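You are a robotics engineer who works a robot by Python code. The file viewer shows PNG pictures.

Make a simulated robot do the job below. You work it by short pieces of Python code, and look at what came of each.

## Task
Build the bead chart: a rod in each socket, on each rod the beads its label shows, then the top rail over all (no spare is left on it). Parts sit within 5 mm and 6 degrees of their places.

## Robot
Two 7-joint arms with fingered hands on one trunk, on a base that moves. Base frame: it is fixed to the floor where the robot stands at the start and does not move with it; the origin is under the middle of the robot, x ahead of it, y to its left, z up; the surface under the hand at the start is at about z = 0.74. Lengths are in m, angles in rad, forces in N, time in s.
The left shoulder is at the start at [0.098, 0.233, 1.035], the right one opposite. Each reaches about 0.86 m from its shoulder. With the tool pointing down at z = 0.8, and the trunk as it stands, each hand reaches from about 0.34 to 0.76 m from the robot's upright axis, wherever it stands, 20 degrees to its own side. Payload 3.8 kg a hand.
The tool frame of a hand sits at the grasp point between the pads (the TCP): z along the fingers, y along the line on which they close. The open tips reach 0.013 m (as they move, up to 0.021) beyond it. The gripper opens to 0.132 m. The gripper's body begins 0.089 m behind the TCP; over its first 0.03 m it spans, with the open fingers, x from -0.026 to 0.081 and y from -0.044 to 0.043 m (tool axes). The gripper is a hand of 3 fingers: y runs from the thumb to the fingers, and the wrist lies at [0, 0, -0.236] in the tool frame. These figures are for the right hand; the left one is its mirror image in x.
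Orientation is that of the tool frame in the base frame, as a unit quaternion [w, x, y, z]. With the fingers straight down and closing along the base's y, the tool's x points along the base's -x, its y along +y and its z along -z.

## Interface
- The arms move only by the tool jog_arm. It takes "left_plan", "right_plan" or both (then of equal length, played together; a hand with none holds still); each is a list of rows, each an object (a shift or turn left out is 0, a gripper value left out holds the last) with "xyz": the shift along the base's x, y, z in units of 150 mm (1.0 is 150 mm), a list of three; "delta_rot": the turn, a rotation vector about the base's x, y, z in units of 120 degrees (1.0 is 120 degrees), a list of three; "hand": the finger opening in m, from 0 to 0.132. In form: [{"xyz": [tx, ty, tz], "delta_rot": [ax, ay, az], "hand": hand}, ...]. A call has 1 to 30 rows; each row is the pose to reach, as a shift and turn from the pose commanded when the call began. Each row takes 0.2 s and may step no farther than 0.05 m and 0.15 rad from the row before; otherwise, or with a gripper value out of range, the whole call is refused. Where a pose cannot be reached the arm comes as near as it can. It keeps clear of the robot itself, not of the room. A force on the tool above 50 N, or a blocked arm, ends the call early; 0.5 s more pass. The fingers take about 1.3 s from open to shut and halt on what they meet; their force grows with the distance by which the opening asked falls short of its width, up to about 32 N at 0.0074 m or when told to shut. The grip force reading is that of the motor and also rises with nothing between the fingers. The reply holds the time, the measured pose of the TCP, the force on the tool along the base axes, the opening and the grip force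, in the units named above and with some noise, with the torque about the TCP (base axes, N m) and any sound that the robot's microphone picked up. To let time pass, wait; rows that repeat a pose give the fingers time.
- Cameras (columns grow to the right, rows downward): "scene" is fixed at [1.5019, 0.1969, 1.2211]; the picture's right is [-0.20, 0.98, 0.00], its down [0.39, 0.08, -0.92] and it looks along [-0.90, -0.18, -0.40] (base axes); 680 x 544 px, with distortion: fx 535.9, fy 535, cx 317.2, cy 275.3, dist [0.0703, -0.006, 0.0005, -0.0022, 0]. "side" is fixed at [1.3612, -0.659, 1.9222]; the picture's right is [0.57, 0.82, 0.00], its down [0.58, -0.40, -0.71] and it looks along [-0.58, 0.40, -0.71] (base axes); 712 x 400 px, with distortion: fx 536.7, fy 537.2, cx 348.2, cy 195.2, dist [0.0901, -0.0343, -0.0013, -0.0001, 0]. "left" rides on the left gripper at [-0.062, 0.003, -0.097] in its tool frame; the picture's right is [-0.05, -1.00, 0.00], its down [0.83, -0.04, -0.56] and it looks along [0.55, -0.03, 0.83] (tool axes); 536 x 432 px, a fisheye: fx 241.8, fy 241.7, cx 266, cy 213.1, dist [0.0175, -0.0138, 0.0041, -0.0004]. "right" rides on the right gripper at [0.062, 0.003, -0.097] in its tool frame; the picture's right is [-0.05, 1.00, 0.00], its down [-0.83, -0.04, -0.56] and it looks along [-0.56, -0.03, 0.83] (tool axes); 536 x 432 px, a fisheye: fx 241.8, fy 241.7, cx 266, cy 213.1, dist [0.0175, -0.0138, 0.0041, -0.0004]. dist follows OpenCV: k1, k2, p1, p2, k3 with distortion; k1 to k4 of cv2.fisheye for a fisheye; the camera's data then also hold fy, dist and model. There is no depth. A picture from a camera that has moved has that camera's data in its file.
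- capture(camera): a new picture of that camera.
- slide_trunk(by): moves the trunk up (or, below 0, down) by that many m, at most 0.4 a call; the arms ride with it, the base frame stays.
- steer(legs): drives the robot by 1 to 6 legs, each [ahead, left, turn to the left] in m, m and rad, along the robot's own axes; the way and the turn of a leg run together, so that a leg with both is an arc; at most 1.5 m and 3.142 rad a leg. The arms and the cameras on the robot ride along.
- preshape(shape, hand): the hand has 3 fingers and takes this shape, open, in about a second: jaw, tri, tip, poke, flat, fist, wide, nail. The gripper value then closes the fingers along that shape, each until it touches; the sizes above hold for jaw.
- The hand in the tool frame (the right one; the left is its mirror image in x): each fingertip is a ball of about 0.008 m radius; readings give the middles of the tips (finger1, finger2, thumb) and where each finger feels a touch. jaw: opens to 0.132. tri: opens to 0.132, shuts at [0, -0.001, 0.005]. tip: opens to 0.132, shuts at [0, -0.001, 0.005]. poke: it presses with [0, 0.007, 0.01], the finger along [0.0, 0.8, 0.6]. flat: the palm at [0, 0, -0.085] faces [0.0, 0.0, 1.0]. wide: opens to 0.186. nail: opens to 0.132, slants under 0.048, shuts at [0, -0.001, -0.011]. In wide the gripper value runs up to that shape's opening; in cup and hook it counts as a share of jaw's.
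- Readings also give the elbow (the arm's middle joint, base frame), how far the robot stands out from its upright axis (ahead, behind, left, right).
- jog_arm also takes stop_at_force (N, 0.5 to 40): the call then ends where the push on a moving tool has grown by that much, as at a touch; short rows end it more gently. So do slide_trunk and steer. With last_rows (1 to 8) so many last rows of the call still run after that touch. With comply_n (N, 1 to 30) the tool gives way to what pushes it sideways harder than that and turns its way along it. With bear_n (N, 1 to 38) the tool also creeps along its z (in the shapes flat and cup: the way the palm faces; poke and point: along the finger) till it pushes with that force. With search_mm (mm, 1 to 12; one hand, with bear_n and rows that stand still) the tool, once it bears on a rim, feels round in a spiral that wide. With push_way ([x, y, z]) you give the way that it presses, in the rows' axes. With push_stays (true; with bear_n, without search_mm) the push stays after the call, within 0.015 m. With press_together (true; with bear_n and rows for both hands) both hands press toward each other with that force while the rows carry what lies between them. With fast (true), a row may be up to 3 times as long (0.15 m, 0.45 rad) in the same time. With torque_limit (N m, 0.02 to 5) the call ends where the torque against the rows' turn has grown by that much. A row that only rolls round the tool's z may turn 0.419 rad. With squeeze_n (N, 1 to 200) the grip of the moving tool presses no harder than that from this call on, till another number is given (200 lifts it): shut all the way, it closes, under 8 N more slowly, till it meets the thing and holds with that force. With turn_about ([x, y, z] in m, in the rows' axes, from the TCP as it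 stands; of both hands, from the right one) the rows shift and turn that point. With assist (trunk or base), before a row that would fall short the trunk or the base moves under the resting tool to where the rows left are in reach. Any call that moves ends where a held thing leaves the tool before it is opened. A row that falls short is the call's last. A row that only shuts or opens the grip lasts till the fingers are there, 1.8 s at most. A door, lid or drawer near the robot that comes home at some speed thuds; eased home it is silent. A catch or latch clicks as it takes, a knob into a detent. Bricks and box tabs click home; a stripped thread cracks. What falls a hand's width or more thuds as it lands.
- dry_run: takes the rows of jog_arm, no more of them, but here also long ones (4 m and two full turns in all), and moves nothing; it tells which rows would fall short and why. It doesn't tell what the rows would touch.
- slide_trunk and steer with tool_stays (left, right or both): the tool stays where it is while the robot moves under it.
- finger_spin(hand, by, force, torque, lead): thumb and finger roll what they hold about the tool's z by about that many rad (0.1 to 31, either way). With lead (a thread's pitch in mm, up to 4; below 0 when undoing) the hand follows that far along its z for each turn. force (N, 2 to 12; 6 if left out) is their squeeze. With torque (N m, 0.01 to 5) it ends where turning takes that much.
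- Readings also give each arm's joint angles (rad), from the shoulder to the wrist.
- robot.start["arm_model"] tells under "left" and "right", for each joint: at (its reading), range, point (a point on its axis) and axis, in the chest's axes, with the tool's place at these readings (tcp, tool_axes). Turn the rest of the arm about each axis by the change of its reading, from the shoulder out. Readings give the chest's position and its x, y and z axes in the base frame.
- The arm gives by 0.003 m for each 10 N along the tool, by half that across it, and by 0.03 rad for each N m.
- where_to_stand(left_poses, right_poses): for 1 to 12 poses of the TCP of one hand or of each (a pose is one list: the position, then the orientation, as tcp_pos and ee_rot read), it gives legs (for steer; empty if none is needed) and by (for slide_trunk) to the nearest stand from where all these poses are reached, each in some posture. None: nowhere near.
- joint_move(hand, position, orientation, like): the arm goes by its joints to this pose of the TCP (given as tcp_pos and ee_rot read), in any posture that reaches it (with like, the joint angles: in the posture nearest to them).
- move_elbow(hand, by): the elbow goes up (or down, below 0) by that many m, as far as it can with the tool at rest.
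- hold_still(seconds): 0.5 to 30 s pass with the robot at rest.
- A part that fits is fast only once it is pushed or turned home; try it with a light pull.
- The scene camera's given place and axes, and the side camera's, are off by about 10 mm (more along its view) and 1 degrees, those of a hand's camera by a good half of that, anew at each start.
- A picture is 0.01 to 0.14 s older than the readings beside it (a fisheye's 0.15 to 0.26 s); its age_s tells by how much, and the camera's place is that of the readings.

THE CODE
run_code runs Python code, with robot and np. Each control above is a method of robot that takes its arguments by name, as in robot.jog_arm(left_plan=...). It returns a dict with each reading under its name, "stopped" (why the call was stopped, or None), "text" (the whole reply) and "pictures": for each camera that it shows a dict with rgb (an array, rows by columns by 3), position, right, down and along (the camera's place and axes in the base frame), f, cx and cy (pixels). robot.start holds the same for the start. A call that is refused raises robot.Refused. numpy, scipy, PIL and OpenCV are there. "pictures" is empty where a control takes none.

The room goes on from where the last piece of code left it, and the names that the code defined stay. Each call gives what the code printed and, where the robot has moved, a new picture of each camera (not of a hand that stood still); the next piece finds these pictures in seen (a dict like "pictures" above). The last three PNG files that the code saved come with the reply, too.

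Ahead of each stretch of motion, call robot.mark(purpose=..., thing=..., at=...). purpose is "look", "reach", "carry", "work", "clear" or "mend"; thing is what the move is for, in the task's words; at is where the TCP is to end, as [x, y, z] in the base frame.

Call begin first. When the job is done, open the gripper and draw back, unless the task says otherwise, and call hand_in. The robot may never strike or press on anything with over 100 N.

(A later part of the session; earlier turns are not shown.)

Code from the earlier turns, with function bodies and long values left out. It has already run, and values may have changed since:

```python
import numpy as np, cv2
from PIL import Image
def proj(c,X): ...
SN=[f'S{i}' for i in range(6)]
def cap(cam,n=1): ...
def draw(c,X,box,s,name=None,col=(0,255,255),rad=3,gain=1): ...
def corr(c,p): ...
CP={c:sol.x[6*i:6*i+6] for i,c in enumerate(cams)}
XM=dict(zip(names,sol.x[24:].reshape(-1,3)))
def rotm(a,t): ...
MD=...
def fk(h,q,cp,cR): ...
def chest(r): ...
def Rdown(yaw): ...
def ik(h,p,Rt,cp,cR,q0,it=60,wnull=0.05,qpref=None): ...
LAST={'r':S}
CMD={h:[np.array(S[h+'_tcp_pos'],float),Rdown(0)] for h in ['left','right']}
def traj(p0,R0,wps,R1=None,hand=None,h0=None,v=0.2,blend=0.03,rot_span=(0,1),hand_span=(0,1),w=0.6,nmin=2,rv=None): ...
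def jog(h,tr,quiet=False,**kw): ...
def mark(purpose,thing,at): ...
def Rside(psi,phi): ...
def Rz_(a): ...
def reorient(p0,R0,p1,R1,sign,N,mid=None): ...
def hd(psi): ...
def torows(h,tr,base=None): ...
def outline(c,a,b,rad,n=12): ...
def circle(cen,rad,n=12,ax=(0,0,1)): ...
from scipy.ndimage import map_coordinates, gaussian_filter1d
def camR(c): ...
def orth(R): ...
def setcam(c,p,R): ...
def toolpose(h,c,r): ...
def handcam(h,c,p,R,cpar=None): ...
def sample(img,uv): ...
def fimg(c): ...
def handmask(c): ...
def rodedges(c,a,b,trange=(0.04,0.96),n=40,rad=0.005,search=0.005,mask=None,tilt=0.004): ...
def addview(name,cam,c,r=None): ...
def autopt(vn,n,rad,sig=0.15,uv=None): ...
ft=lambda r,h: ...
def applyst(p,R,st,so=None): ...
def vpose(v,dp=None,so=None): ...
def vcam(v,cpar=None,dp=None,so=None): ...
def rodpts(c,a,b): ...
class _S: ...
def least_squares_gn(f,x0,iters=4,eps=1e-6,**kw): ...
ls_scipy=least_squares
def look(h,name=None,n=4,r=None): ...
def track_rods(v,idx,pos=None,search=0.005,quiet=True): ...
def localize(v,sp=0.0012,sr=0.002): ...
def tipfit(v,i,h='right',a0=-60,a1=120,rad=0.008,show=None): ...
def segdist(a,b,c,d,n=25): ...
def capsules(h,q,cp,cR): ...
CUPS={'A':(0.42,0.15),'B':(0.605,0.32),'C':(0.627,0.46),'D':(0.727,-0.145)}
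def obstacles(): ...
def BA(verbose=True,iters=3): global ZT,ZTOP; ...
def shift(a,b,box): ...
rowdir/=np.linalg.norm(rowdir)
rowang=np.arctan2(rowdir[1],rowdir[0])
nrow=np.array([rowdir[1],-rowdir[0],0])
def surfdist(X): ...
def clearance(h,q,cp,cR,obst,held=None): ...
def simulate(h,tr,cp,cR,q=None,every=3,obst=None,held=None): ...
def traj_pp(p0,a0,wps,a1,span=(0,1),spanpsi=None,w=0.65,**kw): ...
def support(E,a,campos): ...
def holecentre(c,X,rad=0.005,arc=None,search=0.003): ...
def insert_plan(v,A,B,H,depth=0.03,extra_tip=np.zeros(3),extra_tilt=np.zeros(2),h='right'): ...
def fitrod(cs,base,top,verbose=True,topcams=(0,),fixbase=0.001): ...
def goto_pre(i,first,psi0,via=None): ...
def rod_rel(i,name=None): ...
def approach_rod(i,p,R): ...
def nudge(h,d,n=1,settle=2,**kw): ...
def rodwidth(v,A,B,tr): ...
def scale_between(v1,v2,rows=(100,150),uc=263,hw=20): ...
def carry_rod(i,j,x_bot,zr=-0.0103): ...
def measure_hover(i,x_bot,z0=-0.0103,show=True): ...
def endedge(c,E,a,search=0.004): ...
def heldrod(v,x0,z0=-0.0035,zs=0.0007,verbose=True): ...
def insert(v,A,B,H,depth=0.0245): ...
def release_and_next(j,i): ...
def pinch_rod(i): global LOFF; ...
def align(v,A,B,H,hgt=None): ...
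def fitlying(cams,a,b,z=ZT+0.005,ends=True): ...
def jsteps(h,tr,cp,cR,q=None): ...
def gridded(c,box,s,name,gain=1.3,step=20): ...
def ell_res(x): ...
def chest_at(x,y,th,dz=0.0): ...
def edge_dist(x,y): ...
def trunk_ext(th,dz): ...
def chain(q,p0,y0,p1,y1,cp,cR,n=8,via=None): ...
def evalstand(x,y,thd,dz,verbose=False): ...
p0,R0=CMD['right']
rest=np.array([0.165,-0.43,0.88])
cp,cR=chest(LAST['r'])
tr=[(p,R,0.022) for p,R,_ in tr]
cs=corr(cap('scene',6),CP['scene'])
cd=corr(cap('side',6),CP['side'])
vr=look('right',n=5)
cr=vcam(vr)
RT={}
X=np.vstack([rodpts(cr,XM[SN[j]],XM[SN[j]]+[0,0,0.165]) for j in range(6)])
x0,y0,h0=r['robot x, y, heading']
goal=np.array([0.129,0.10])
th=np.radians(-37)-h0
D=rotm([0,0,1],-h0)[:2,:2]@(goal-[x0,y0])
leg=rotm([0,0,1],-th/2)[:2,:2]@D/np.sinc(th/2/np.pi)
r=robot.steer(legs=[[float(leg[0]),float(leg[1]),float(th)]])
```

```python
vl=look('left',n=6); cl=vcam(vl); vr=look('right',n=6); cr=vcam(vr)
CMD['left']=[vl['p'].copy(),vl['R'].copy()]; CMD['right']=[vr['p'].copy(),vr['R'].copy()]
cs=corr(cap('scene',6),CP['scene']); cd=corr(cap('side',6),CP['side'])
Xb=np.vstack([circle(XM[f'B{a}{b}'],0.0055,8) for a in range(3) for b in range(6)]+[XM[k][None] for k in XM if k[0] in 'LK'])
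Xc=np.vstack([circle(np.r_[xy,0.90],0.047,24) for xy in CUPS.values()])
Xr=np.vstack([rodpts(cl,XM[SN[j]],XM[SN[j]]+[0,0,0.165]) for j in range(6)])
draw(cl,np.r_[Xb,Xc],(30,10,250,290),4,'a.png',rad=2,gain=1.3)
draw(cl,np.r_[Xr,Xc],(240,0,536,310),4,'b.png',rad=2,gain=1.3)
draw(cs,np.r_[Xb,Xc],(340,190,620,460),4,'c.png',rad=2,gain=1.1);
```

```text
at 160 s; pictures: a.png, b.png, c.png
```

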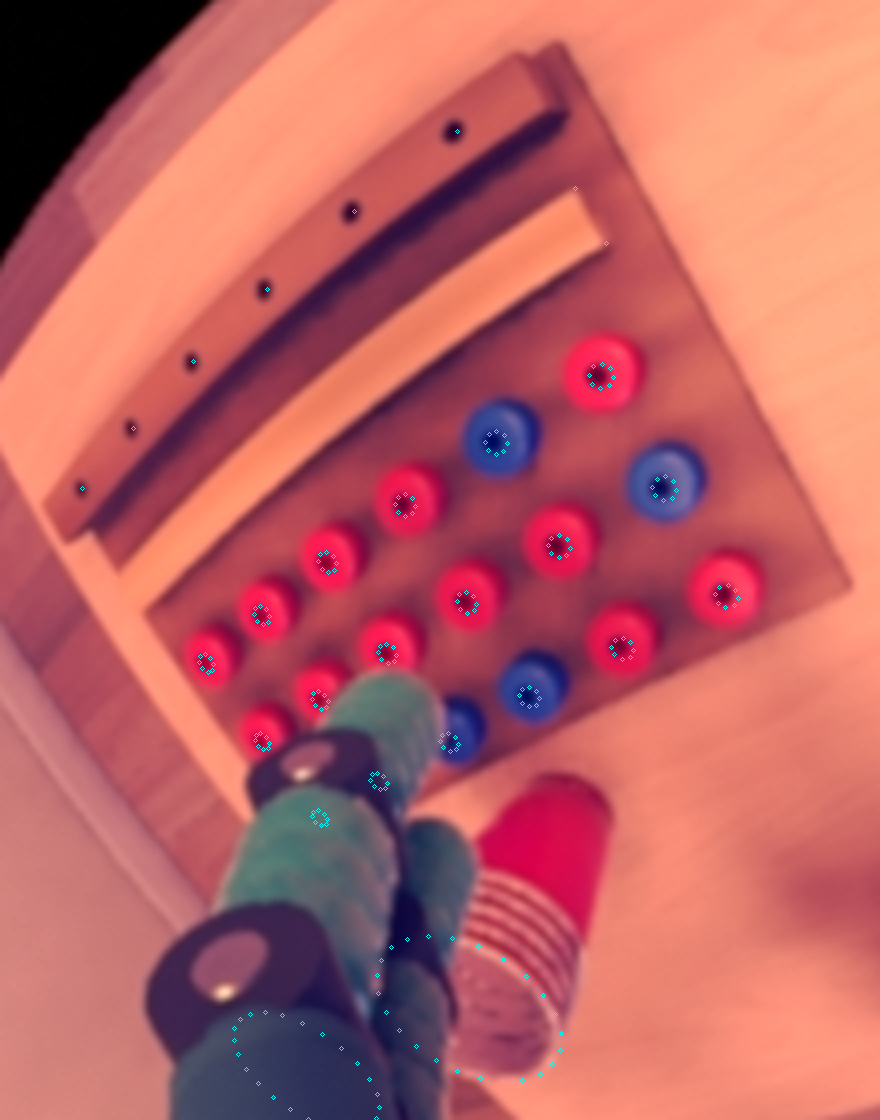

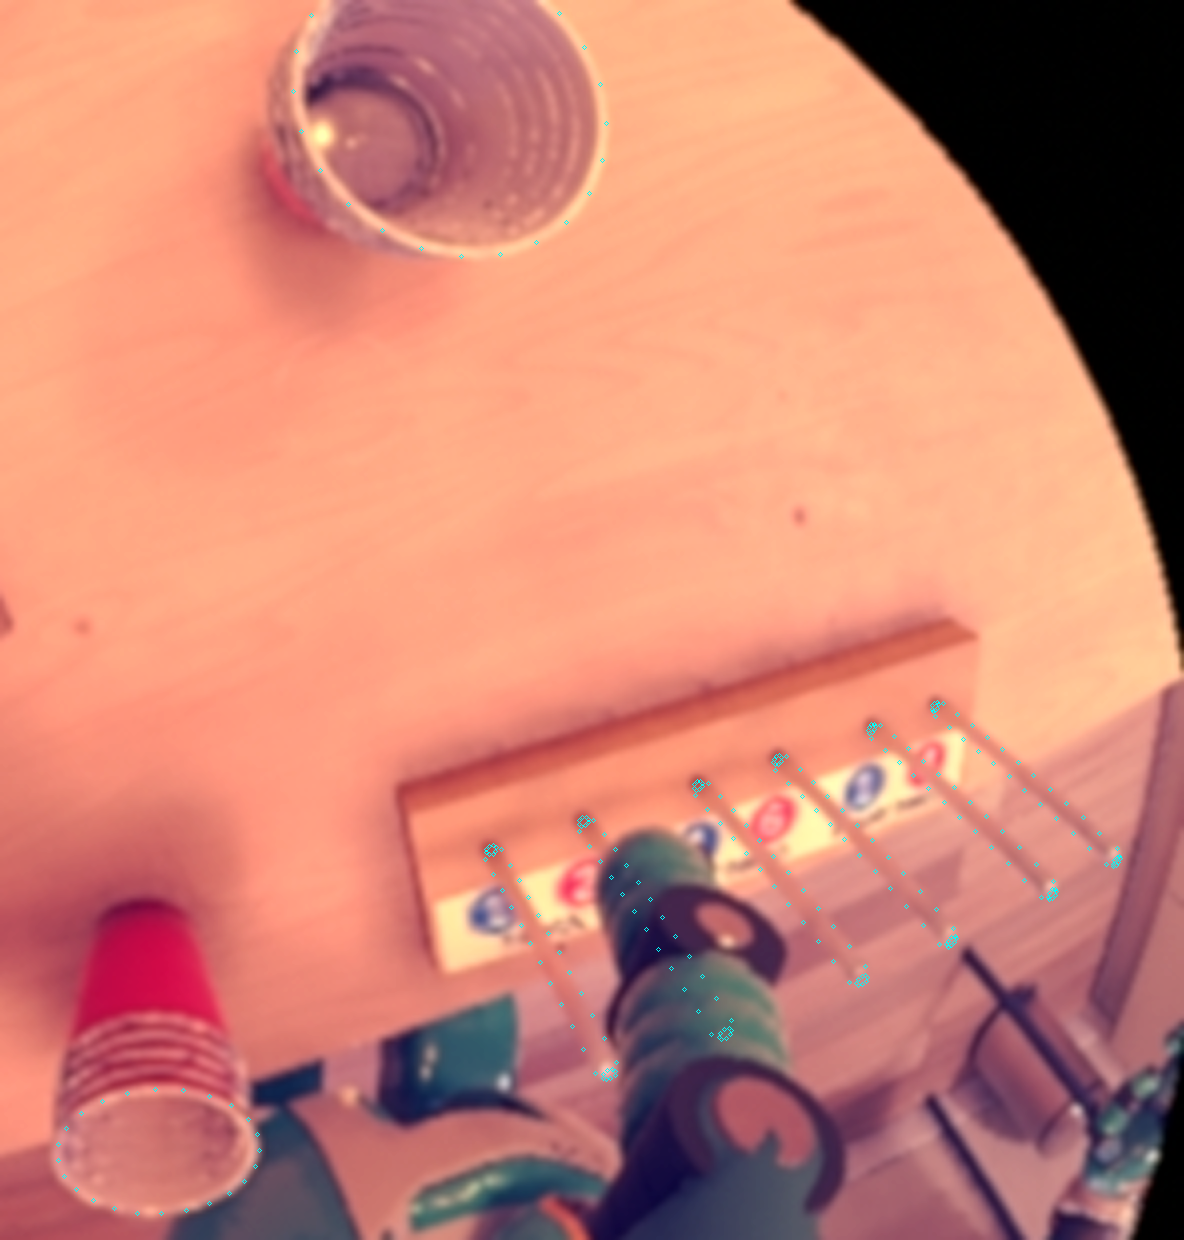

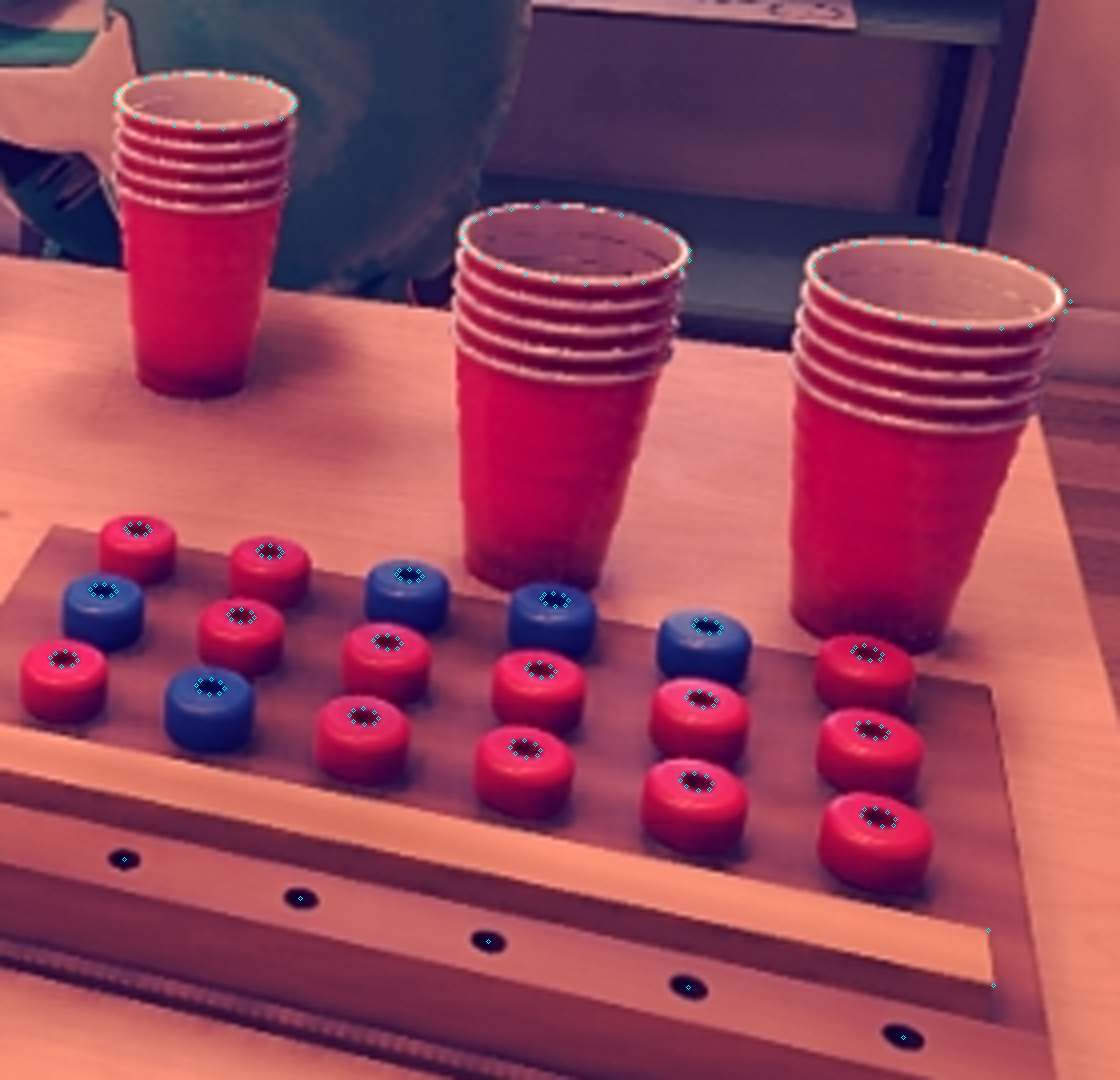

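```python
p,R=vpose(vl)
def T_(a): return p+np.array(a)@R.T
pts=[]
for z in (-0.089,-0.14):
    pts+= [T_([x,0,z]) for x in (-0.1,-0.08,-0.06,-0.04,-0.02,0,0.02,0.04,0.06)]
ptsy=[T_([0,y,z]) for y in (-0.06,-0.04,-0.02,0,0.02,0.04,0.06) for z in (-0.089,-0.14,-0.18)]
a=draw(cs,np.array(pts),(235,0,355,165),6,rad=3,gain=1.3); b=draw(cd,np.array(ptsy),(370,35,470,175),7,rad=3,gain=1.3)
c_=draw(cr,np.array(pts),(60,0,125,98),10,rad=3,gain=1.6)
Image.fromarray(np.hstack([a[:980],b[:980],c_[:980]])).save('a.png')
print('view dirs in tool',[np.round(R.T@(p-c['position'])/np.linalg.norm(p-c['position']),2) for c in (cs,cd,cr)])
```

```text
view dirs in tool [array([ 0.64, -0.75,  0.17]), array([0.75, 0.09, 0.66]), array([-0.36,  0.93, -0.08])]
at 160 s; pictures: none, as the robot has not moved
```

```python
im=np.hstack([a[:980],b[:980],c_[:980]]); print(im.shape,im.dtype); Image.fromarray(im[:, :1420]).save('h1.png'); Image.fromarray(c_).save('h2.png')
```

```text
(980, 2070, 3) uint8
at 160 s; pictures: h1.png, h2.png
```

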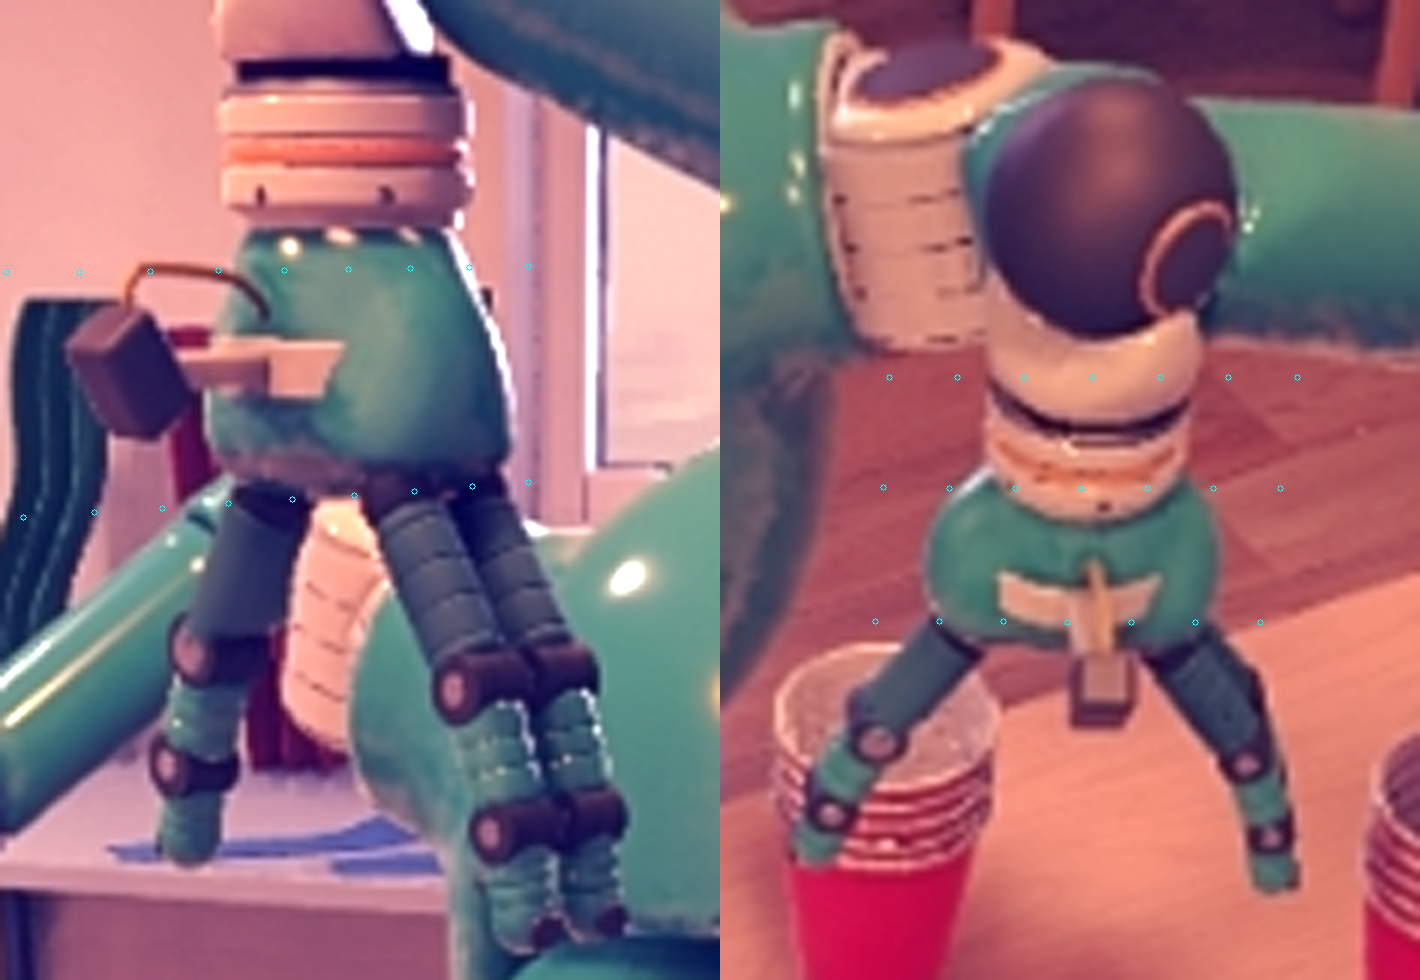

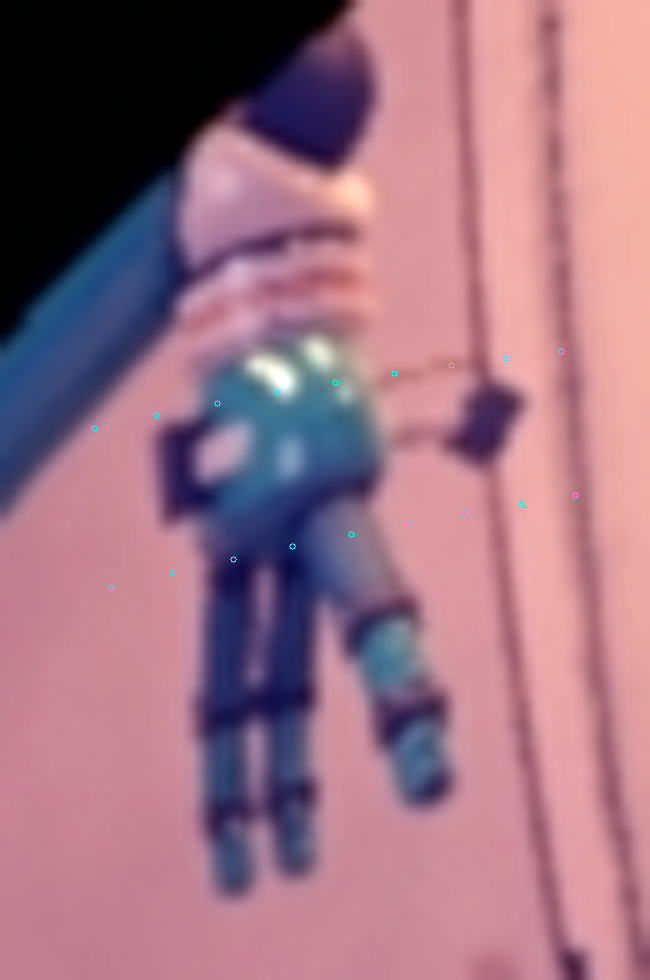

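```python
CUPS['C']=(0.626,0.4575)
HW={'left':0.047,'right':0.022}
def capsules(h,q,cp,cR):
    x,R,pts,_=fk(h,q,cp,cR); s=1 if h=='right' else -1; w=HW[h]/2+0.008; k=0.045+0.3*HW[h]/2
    T=lambda a:x+R@np.array([s*a[0],a[1],a[2]])
    c=[('upper',pts[1],pts[3],0.058),('fore',pts[3],pts[5],0.052),('wrist',pts[5],T([0,0,-0.13]),0.038),('body',T([0,-0.018,-0.112]),T([0,0.018,-0.112]),0.028),
       ('cam',T([0.04,0,-0.115]),T([0.066,0,-0.115]),0.02),('brk',T([-0.034,0,-0.103]),T([-0.034,0,-0.133]),0.014)]
    for nm,xx,sg in (('f1',0.012,1),('f2',-0.012,1),('th',0,-1)):
        c+=[(nm+'a',T([xx,sg*0.028,-0.085]),T([xx,sg*k,-0.038]),0.013),(nm+'b',T([xx,sg*k,-0.038]),T([xx,sg*w,0.005]),0.0095)]
    return c
def yawof(R): return np.degrees(np.arctan2(-R[1,0],-R[0,0]))
def simclear(h,tr,q=None,held=None,skip=(),r=None):
    r=r or LAST['r']; cp,cR=chest(r); q=np.array(r[h+'_joint angles']) if q is None else q; ob=[o for o in obstacles() if o[0] not in skip]; worst={}; emax=0; mg=(9,0,0); st=0; m=MD[h]
    for k,(p,R,g) in enumerate(tr):
        q2,e_,er,pts=ik(h,p,R,cp,cR,q); st=max(st,np.abs(q2-q).max()); q=q2; emax=max(emax,e_)
        mm=np.minimum(q-m['lo'],m['hi']-q)
        if mm.min()<mg[0]: mg=(round(float(mm.min()),2),int(mm.argmin()+1),k)
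        for n,(d,on) in clearance(h,q,cp,cR,ob,held).items():
            if on not in worst or d<worst[on][0]: worst[on]=(d,n,k)
    ws=sorted(worst.items(),key=lambda t:t[1][0])[:5]
    print('sim',len(tr),'rows err',round(emax,4),'margin',mg,'step',round(st,2),ws,'elbow',np.round(pts[3],2))
    return q,worst,emax
ZB=0.7645; OPEN=0.047; YP=-55.0; YT=np.degrees(rowang)-180 if abs(rowang)<4 else rowang-180
print(rowang,YT)
g=np.r_[XM['B00'][:2],ZB]; p0,R0=CMD['left']
tr=traj(p0,R0,[g+[0,-0.01,0.13],g+[0,0,0.04]],Rdown(np.radians(YP)),hand=OPEN,h0=0.132,hand_span=(0,0.6),v=0.22,blend=0.06,rot_span=(0,0.8)); tr+=[tr[-1]]*2
q,_,_=simclear('left',tr+[(g,tr[-1][1],None)]); print(q)
print(robot.dry_run(left_plan=torows('left',tr+[(g,tr[-1][1],None)]))['text'])
```

```text
1.3202393792539102 -104.35585562177928
sim 13 rows err 0.0 margin (0.02, 6, 0) step 0.12 [('table', (0.01, 'f1b', 12)), ('cupB', (0.092, 'brk', 9)), ('cupA', (0.117, 'upper', 12)), ('cupD', (0.171, 'thb', 2)), ('cupC', (0.191, 'fore', 5))] elbow [0.61 0.41 1.11]
[ 1.5301  1.7292 -1.3423  2.1977 -1.6134  1.1846 -1.0187]
every row is in reach
left fingertips at the last pose, as now bent (base frame): [[0.726, 0.173, 0.759], [0.712, 0.193, 0.759], [0.597, 0.098, 0.761]]
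at 160 s; pictures: scene, side
```

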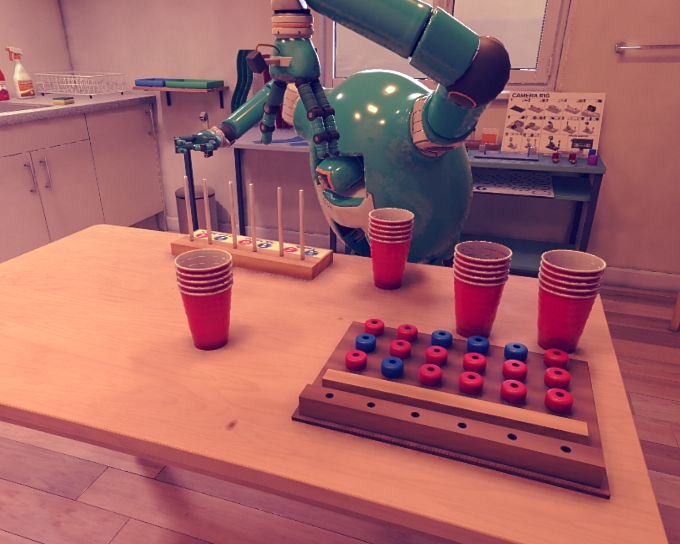

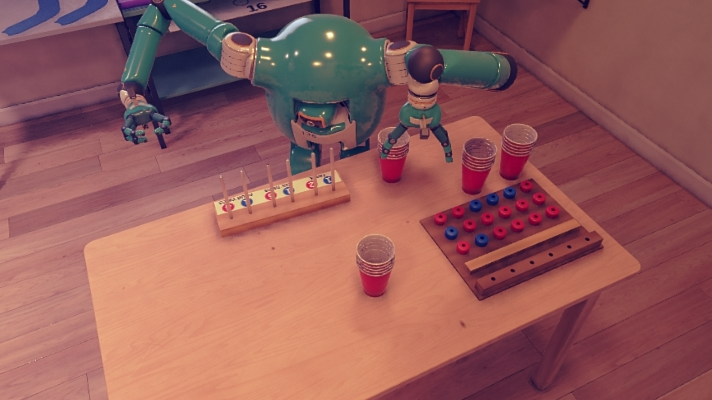

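```python
mark('reach','red bead',g)
r=jog('left',tr); print(r['left_fingertips'],r['left_joint angles'])
v=look('left','L_b0',n=6); c=vcam(v); p,R=vpose(v)
X=np.vstack([np.r_[circle(XM[f'B{a}{b}'],0.0055,10),circle(XM[f'B{a}{b}']-[0,0,0.005],0.0175,16)] for a in range(3) for b in range(4)])
draw(c,X,(60,60,400,380),3,'a.png',rad=2,gain=1.3);
```

```text
t=162.4 left p=[0.6604 0.1418 0.8027] err_mm=[ 2.6  1.  -1.8] rot_err=[-0.    -0.004  0.004] F=[0.5, 0.6, 0.1] T=[0.01, 0.04, 0.0] w=0.0476 gf=0.1 stop=None
    left_mean force: [0.2, 0.43, -0.01] | right_mean force: [0.04, 0.12, 0.33] | left joints allow a turn about the tool's z of: [1.92, -4.014]
[[-0.0119, 0.0303, 0.005], [0.012, 0.031, 0.0049], [0.0006, -0.0336, 0.005]] [1.646, 1.784, -1.358, 2.217, -1.527, 1.248, -1.045]
at 162 s; pictures: scene, left, side, a.png
```

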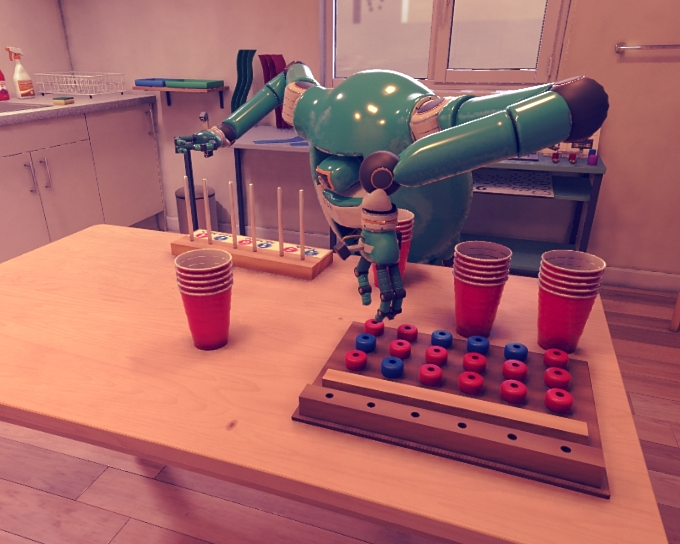

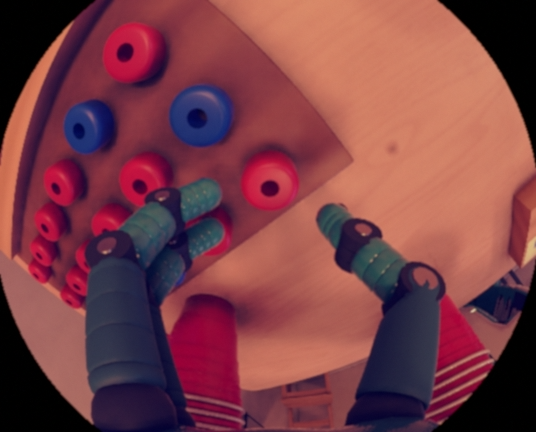

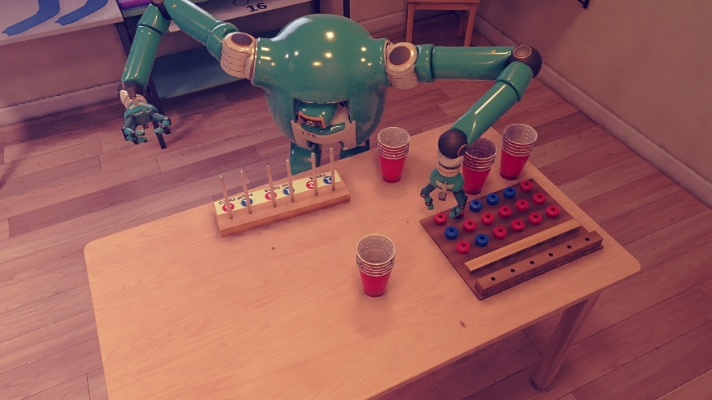

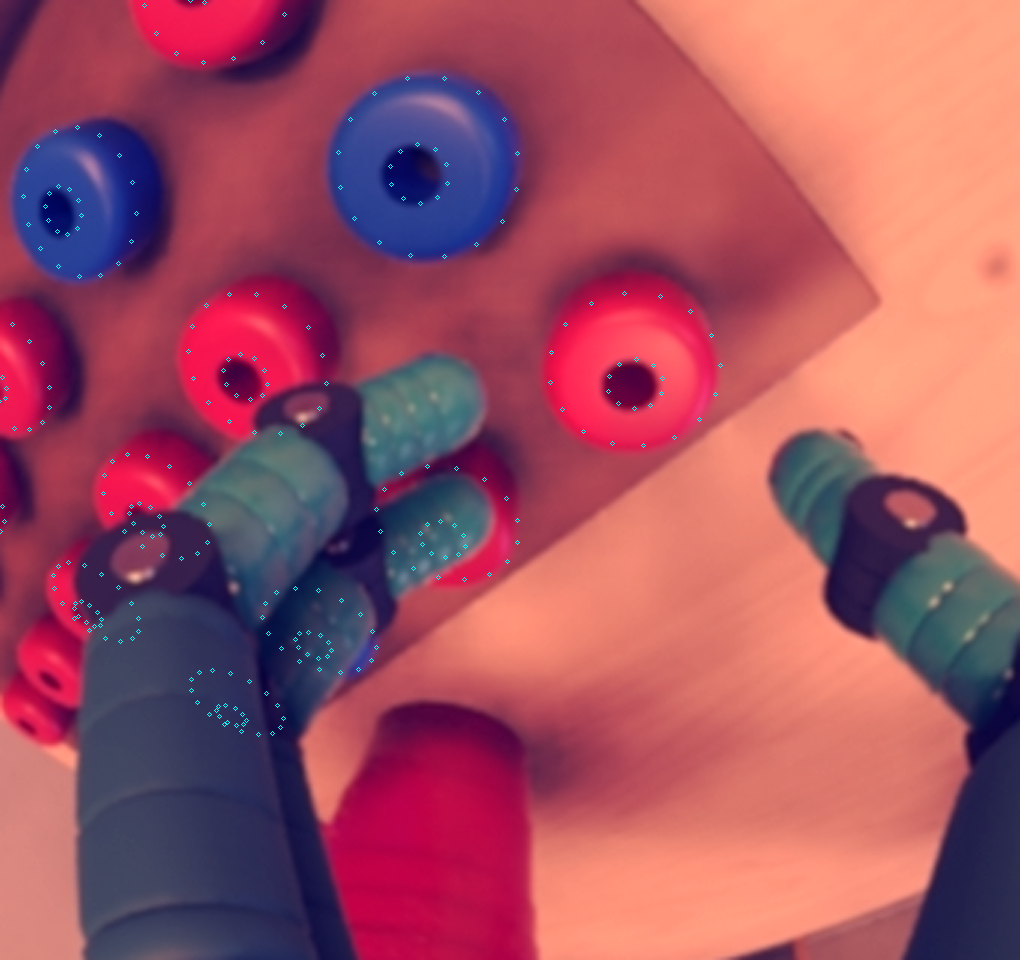

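```python
def holefit(c,X,Rp_=np.eye(3),rad=0.0053,search=0.003):
    """rim of a dark round hole in the plane through X (plane axes = first two columns of Rp_)"""
    X=np.array(X,float); img=c['rgb'].astype(np.float32).max(2)[...,None].repeat(3,2); cen=np.zeros(2); rr=rad
    for it in range(3):
        sr=search if it==0 else 0.0012; o=np.arange(rr-sr,rr+sr,0.00005); E=[]
        for a in np.radians(np.arange(0,360,10)):
            dv=np.array([np.cos(a),np.sin(a)]); Xs=X+(cen+o[:,None]*dv)@Rp_[:,:2].T
            pr=sample(img,proj(c,Xs))[:,0]; g=gaussian_filter1d(pr,6,order=1); m=g.argmax()
            if 2<m<len(o)-3 and g[m]>0.35:
                w=np.clip(g-0.5*g[m],0,None); E.append(cen+dv*(w*o).sum()/w.sum())
        if len(E)<8: return None,0,0,0
        E=np.array(E); s=ls_scipy(lambda x:np.r_[(np.linalg.norm(E-x[:2],axis=1)-x[2])*1e4,(x[2]-rad)*3e3],np.r_[cen,rr],loss='soft_l1',x_scale=0.001); cen=s.x[:2]; rr=s.x[2]
    return X+Rp_[:,:2]@cen,rr,len(E),np.std(s.fun[:-1])/10
for b in ('B00','B10','B11','B20','B21','B22'):
    Hh,rr,n,sd=holefit(c,XM[b]); print(b,np.round((Hh-XM[b])*1000,1),round(rr*2000,2),n,round(sd,2)); v['pts'][b]=(proj(c,Hh)[0],0.2)
Hh=holefit(c,XM['B00'])[0]
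p0,R0=CMD['left']; off=p-p0; tgt=np.r_[Hh[:2],ZB]-off
tr=traj(p0,R0,[np.r_[tgt[:2],p0[2]-0.014],tgt],v=0.07,blend=0.008); tr+=[tr[-1]]
r=jog('left',tr)
v1=look('left','L_b1',n=4); p1,R1=vpose(v1); Hh1,rr,n,sd=holefit(vcam(v1),XM['B00']); print('in tool',np.round(R1.T@(Hh1-p1)*1000,1),rr*2000,n,sd,Hh1-XM['B00']); v1['pts']['B00']=(proj(vcam(v1),Hh1)[0],0.2)
t_=R1.T@(Hh1-p1)
if np.abs(t_[:2]).max()<0.003 and abs(p1[2]-ZB)<0.002:
    p0,R0=CMD['left']; r=jog('left',[(p0,R0,0.0)]*2,squeeze_n=8); print(r['left_fingertips'])
    v2=look('left',n=4); p2,R2=vpose(v2); Hh2,rr,n,sd=holefit(vcam(v2),XM['B00']); print('in tool',np.round(R2.T@(Hh2-p2)*1000,1),rr*2000,n,sd)
    Image.fromarray(np.hstack([draw(vcam(v1),None,(190,160,350,290),5,gain=1.3),draw(vcam(v2),None,(190,160,350,290),5,gain=1.3)])).save('a.png')
```

```text
B00 [0.7 0.9 0. ] 10.81 36 0.04
B10 [1.1 1.  0. ] 11.15 36 0.04
B11 [0.9 1.7 0. ] 10.58 36 0.07
B20 [1.3 1.3 0. ] 10.85 36 0.03
B21 [1.5 1.7 0. ] 10.87 36 0.04
B22 [1.4 1.9 0. ] 10.23 36 0.04
t=163.7 left p=[0.657  0.1407 0.7647] err_mm=[ 0.1 -0.2 -1.1] rot_err=[-0.001 -0.006  0.007] F=[-0.3, -0.2, 0.1] T=[-0.04, -0.03, -0.01] w=0.0476 gf=0.1 stop=None
    left joints allow a turn about the tool's z of: [1.92, -4.014]
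in tool [-0.2  1.3 -5.2] 10.935857736100191 36 0.028978508822369166 [0.0004 0.0005 0.    ]
t=165.4 left p=[0.6571 0.1407 0.7649] err_mm=[ 0.2 -0.2 -0.9] rot_err=[-0.001 -0.006  0.007] F=[0.1, -0.4, 0.1] T=[-0.01, 0.0, 0.0] w=0.0288 gf=5.9 stop=None
    left_mean force: [0.15, 0.04, 0.12] | left_touch: [[-0.0092, 0.0162, 0.0052], [0.0087, 0.0162, 0.005], [-0.0007, -0.0164, 0.0043]] | right_mean force: [0.11, 0.0, 0.04] | left joints allow a turn about the tool's z of: [1.92, -4.014]
[[-0.0122, 0.0221, 0.0058], [0.0123, 0.0218, 0.0048], [0.0002, -0.023, 0.0047]]
in tool [ 0.4  2.  -5. ] 10.982743774388782 36 0.03093789972279997
at 165 s; pictures: scene, right, left, side, a.png
```

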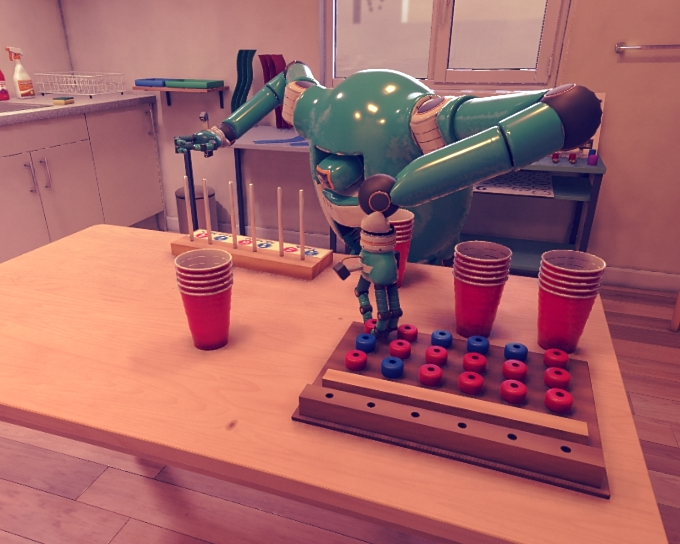

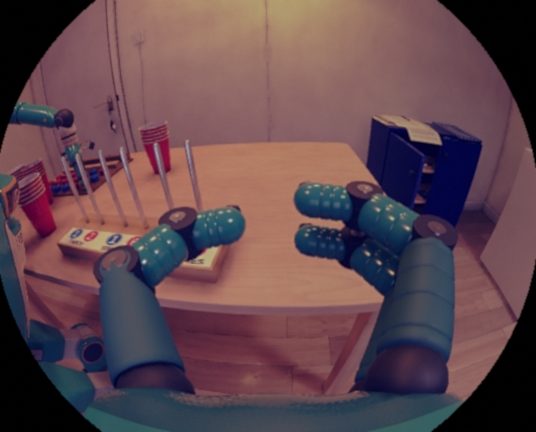

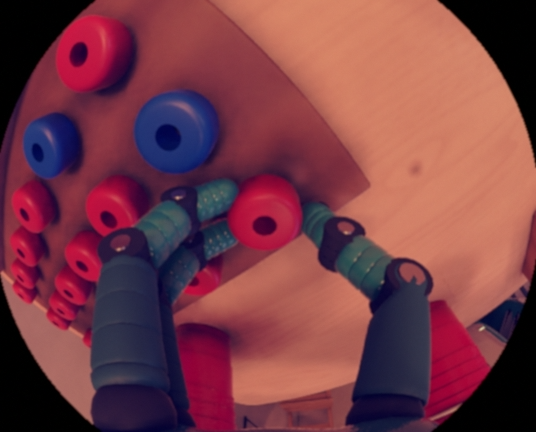

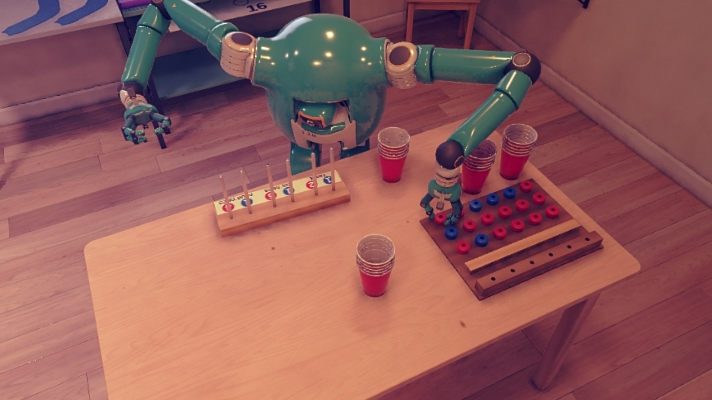

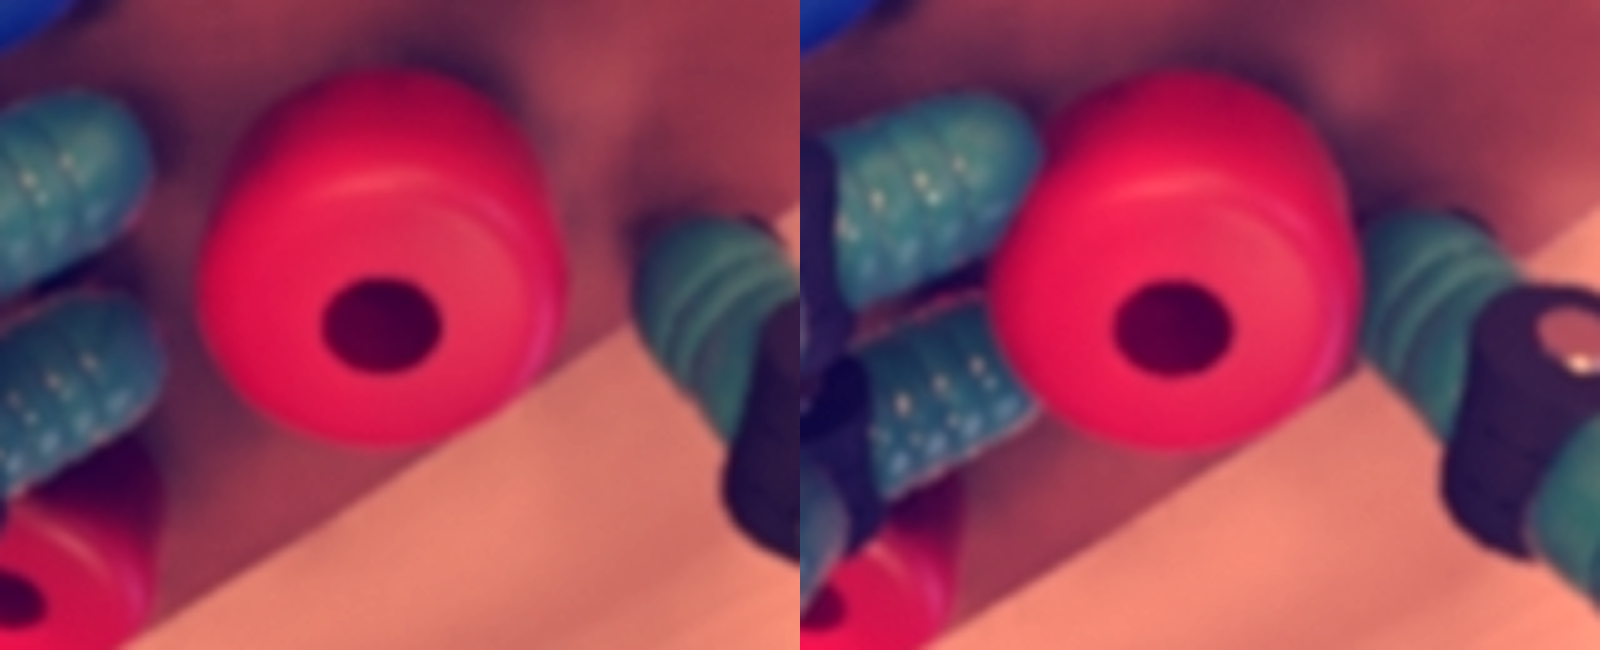

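```python
ZTOP=0.9397; BH=0.0225
def carry_path(p0,R0,j,hb,gap=0.012,v=0.235):
    """hb: top of the bead's hole in the tool frame"""
    Rt=Rdown(np.radians(YT)); s=XM[SN[j]]
    tgt=np.r_[s[:2],ZTOP+gap+BH]-Rt@hb
    wps=[p0+[0,0,0.05]]
    if p0[1]>0.22: wps=[p0+[0,0,0.045],np.array([max(p0[0]-0.03,0.735),min(p0[1]-0.05,0.23),0.86])]
    mid=np.array([0.60,0.0 if j>=4 else -0.03,0.94]); 
    wps+=[mid,tgt+0.07*nrow+0.02*rowdir+[0,0,0.012],tgt]
    tr=traj(p0,R0,wps,Rt,v=v,blend=[0.03]+[0.08]*(len(wps)-3)+[0.05],rot_span=(0.1,0.85))
    return tr+[tr[-1]]*2,tgt
print(nrow,rowdir)
hb=R2.T@(Hh2-p2); p0,R0=CMD['left']
tr,tgt=carry_path(p0,R0,0,hb); HW['left']=0.03
q,_,_=simclear('left',tr,held=(np.array([0,0,0.0]),np.array([0,0,0.001]),0.018))
q,_,_=simclear('left',[(tgt-[0,0,z],tr[-1][1],None) for z in (0.03,0.06,0.105)],q=q,skip=('set0',)); print(q)
print(robot.dry_run(left_plan=torows('left',tr+[(tgt-[0,0,0.105],tr[-1][1],None)]))['text'])
```

```text
[ 0.9688 -0.2479  0.    ] [0.2479 0.9688 0.    ]
sim 19 rows err 0.0001 margin (0.29, 6, 14) step 0.24 [('set0', (0.005, 'held', 16)), ('table', (0.021, 'held', 0)), ('set1', (0.049, 'thb', 13)), ('set2', (0.069, 'thb', 12)), ('set3', (0.081, 'tha', 10))] elbow [ 0.41 -0.07  1.16]
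sim 3 rows err 0.0 margin (0.33, 2, 2) step 0.07 [('set1', (0.016, 'brk', 2)), ('set5', (0.101, 'upper', 2)), ('cupA', (0.131, 'upper', 0))] elbow [ 0.43 -0.07  1.1 ]
[ 2.2727 -0.0685 -1.3541  0.8927 -1.4365  1.5444 -1.3102]
every row is in reach
left fingertips at the last pose, as now bent (base frame): [[0.331, -0.366, 0.859], [0.337, -0.342, 0.859], [0.291, -0.343, 0.86]]
at 165 s; pictures: scene, side
```

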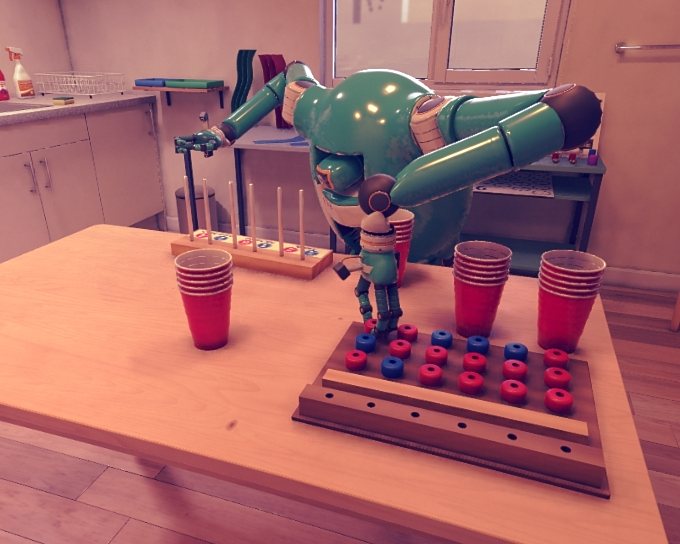

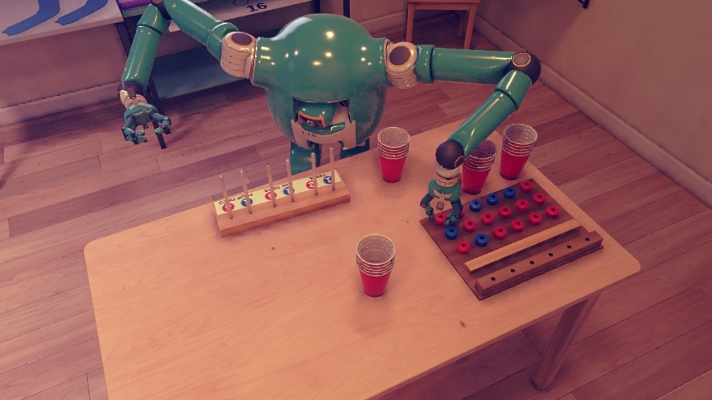

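```python
mark('carry','red bead',tgt-[0,0,0.105])
r=jog('left',tr); print(r['left_joint angles'])
v=look('left','L_t0',n=6); c=vcam(v); p,R=vpose(v)
Hh,rr,n,sd=holefit(c,p+R@hb,R); print('hole in tool',np.round(R.T@(Hh-p)*1000,2),round(rr*2000,2),'was',hb*1000,'world - socket',np.round((Hh-XM['S0'])*1000,1))
def beadpts(c,top,ax):
    ax=np.array(ax); return np.r_[circle(top,0.0055,10,ax),circle(top+ax*0.0045,0.017,16,ax),circle(top+ax*(BH-0.0045),0.017,16,ax)]
Xr=lambda c:np.vstack([rodpts(c,XM[SN[j]],XM[SN[j]]+[0,0,0.165]) for j in range(6)])
draw(c,np.r_[Xr(c),beadpts(c,Hh,R[:,2])],(170,80,370,400),4,'a.png',rad=2,gain=1.3)
cs=corr(cap('scene',6),CP['scene']); cd=corr(cap('side',6),CP['side']); vr=look('right',n=6); cr=vcam(vr)
ims=[]
for cam,s_ in ((cs,12),(cd,14),(cr,10)):
    u=proj(cam,np.r_[XM['S0'][:2],0.945])[0].astype(int); hh=420//s_; ww=280//s_
    ims.append(draw(cam,np.r_[Xr(cam),beadpts(cam,Hh,R[:,2])],(u[0]-ww,u[1]-hh,u[0]+ww,u[1]+hh),s_,rad=2,gain=1.2)[:830])
Image.fromarray(np.hstack(ims)).save('b.png')
```

```text
t=169.3 left p=[ 0.3133 -0.3504  0.9707] err_mm=[ 0.5 -1.7  1.5] rot_err=[-0.006  0.001  0.002] F=[1.0, 0.2, 0.4] T=[-0.02, -0.05, -0.01] w=0.0295 gf=5.5 stop=None
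    left_mean force: [-0.33, 0.26, -0.23] | left_touch: [[-0.0087, 0.0156, 0.0048], [0.0089, 0.0152, 0.0048], [-0.0016, -0.0157, 0.0048]] | right_mean force: [-0.01, 0.05, -0.21] | left joints allow a turn about the tool's z of: [1.571, -4.538]
[2.47, -0.058, -1.264, 0.75, -1.326, 1.695, -1.384]
hole in tool [ 0.14  1.68 -4.96] 11.02 was [ 0.3521  2.0264 -4.9613] world - socket [ -0.   -2.4 202. ]
at 169 s; pictures: scene, left, side, a.png, b.png
```

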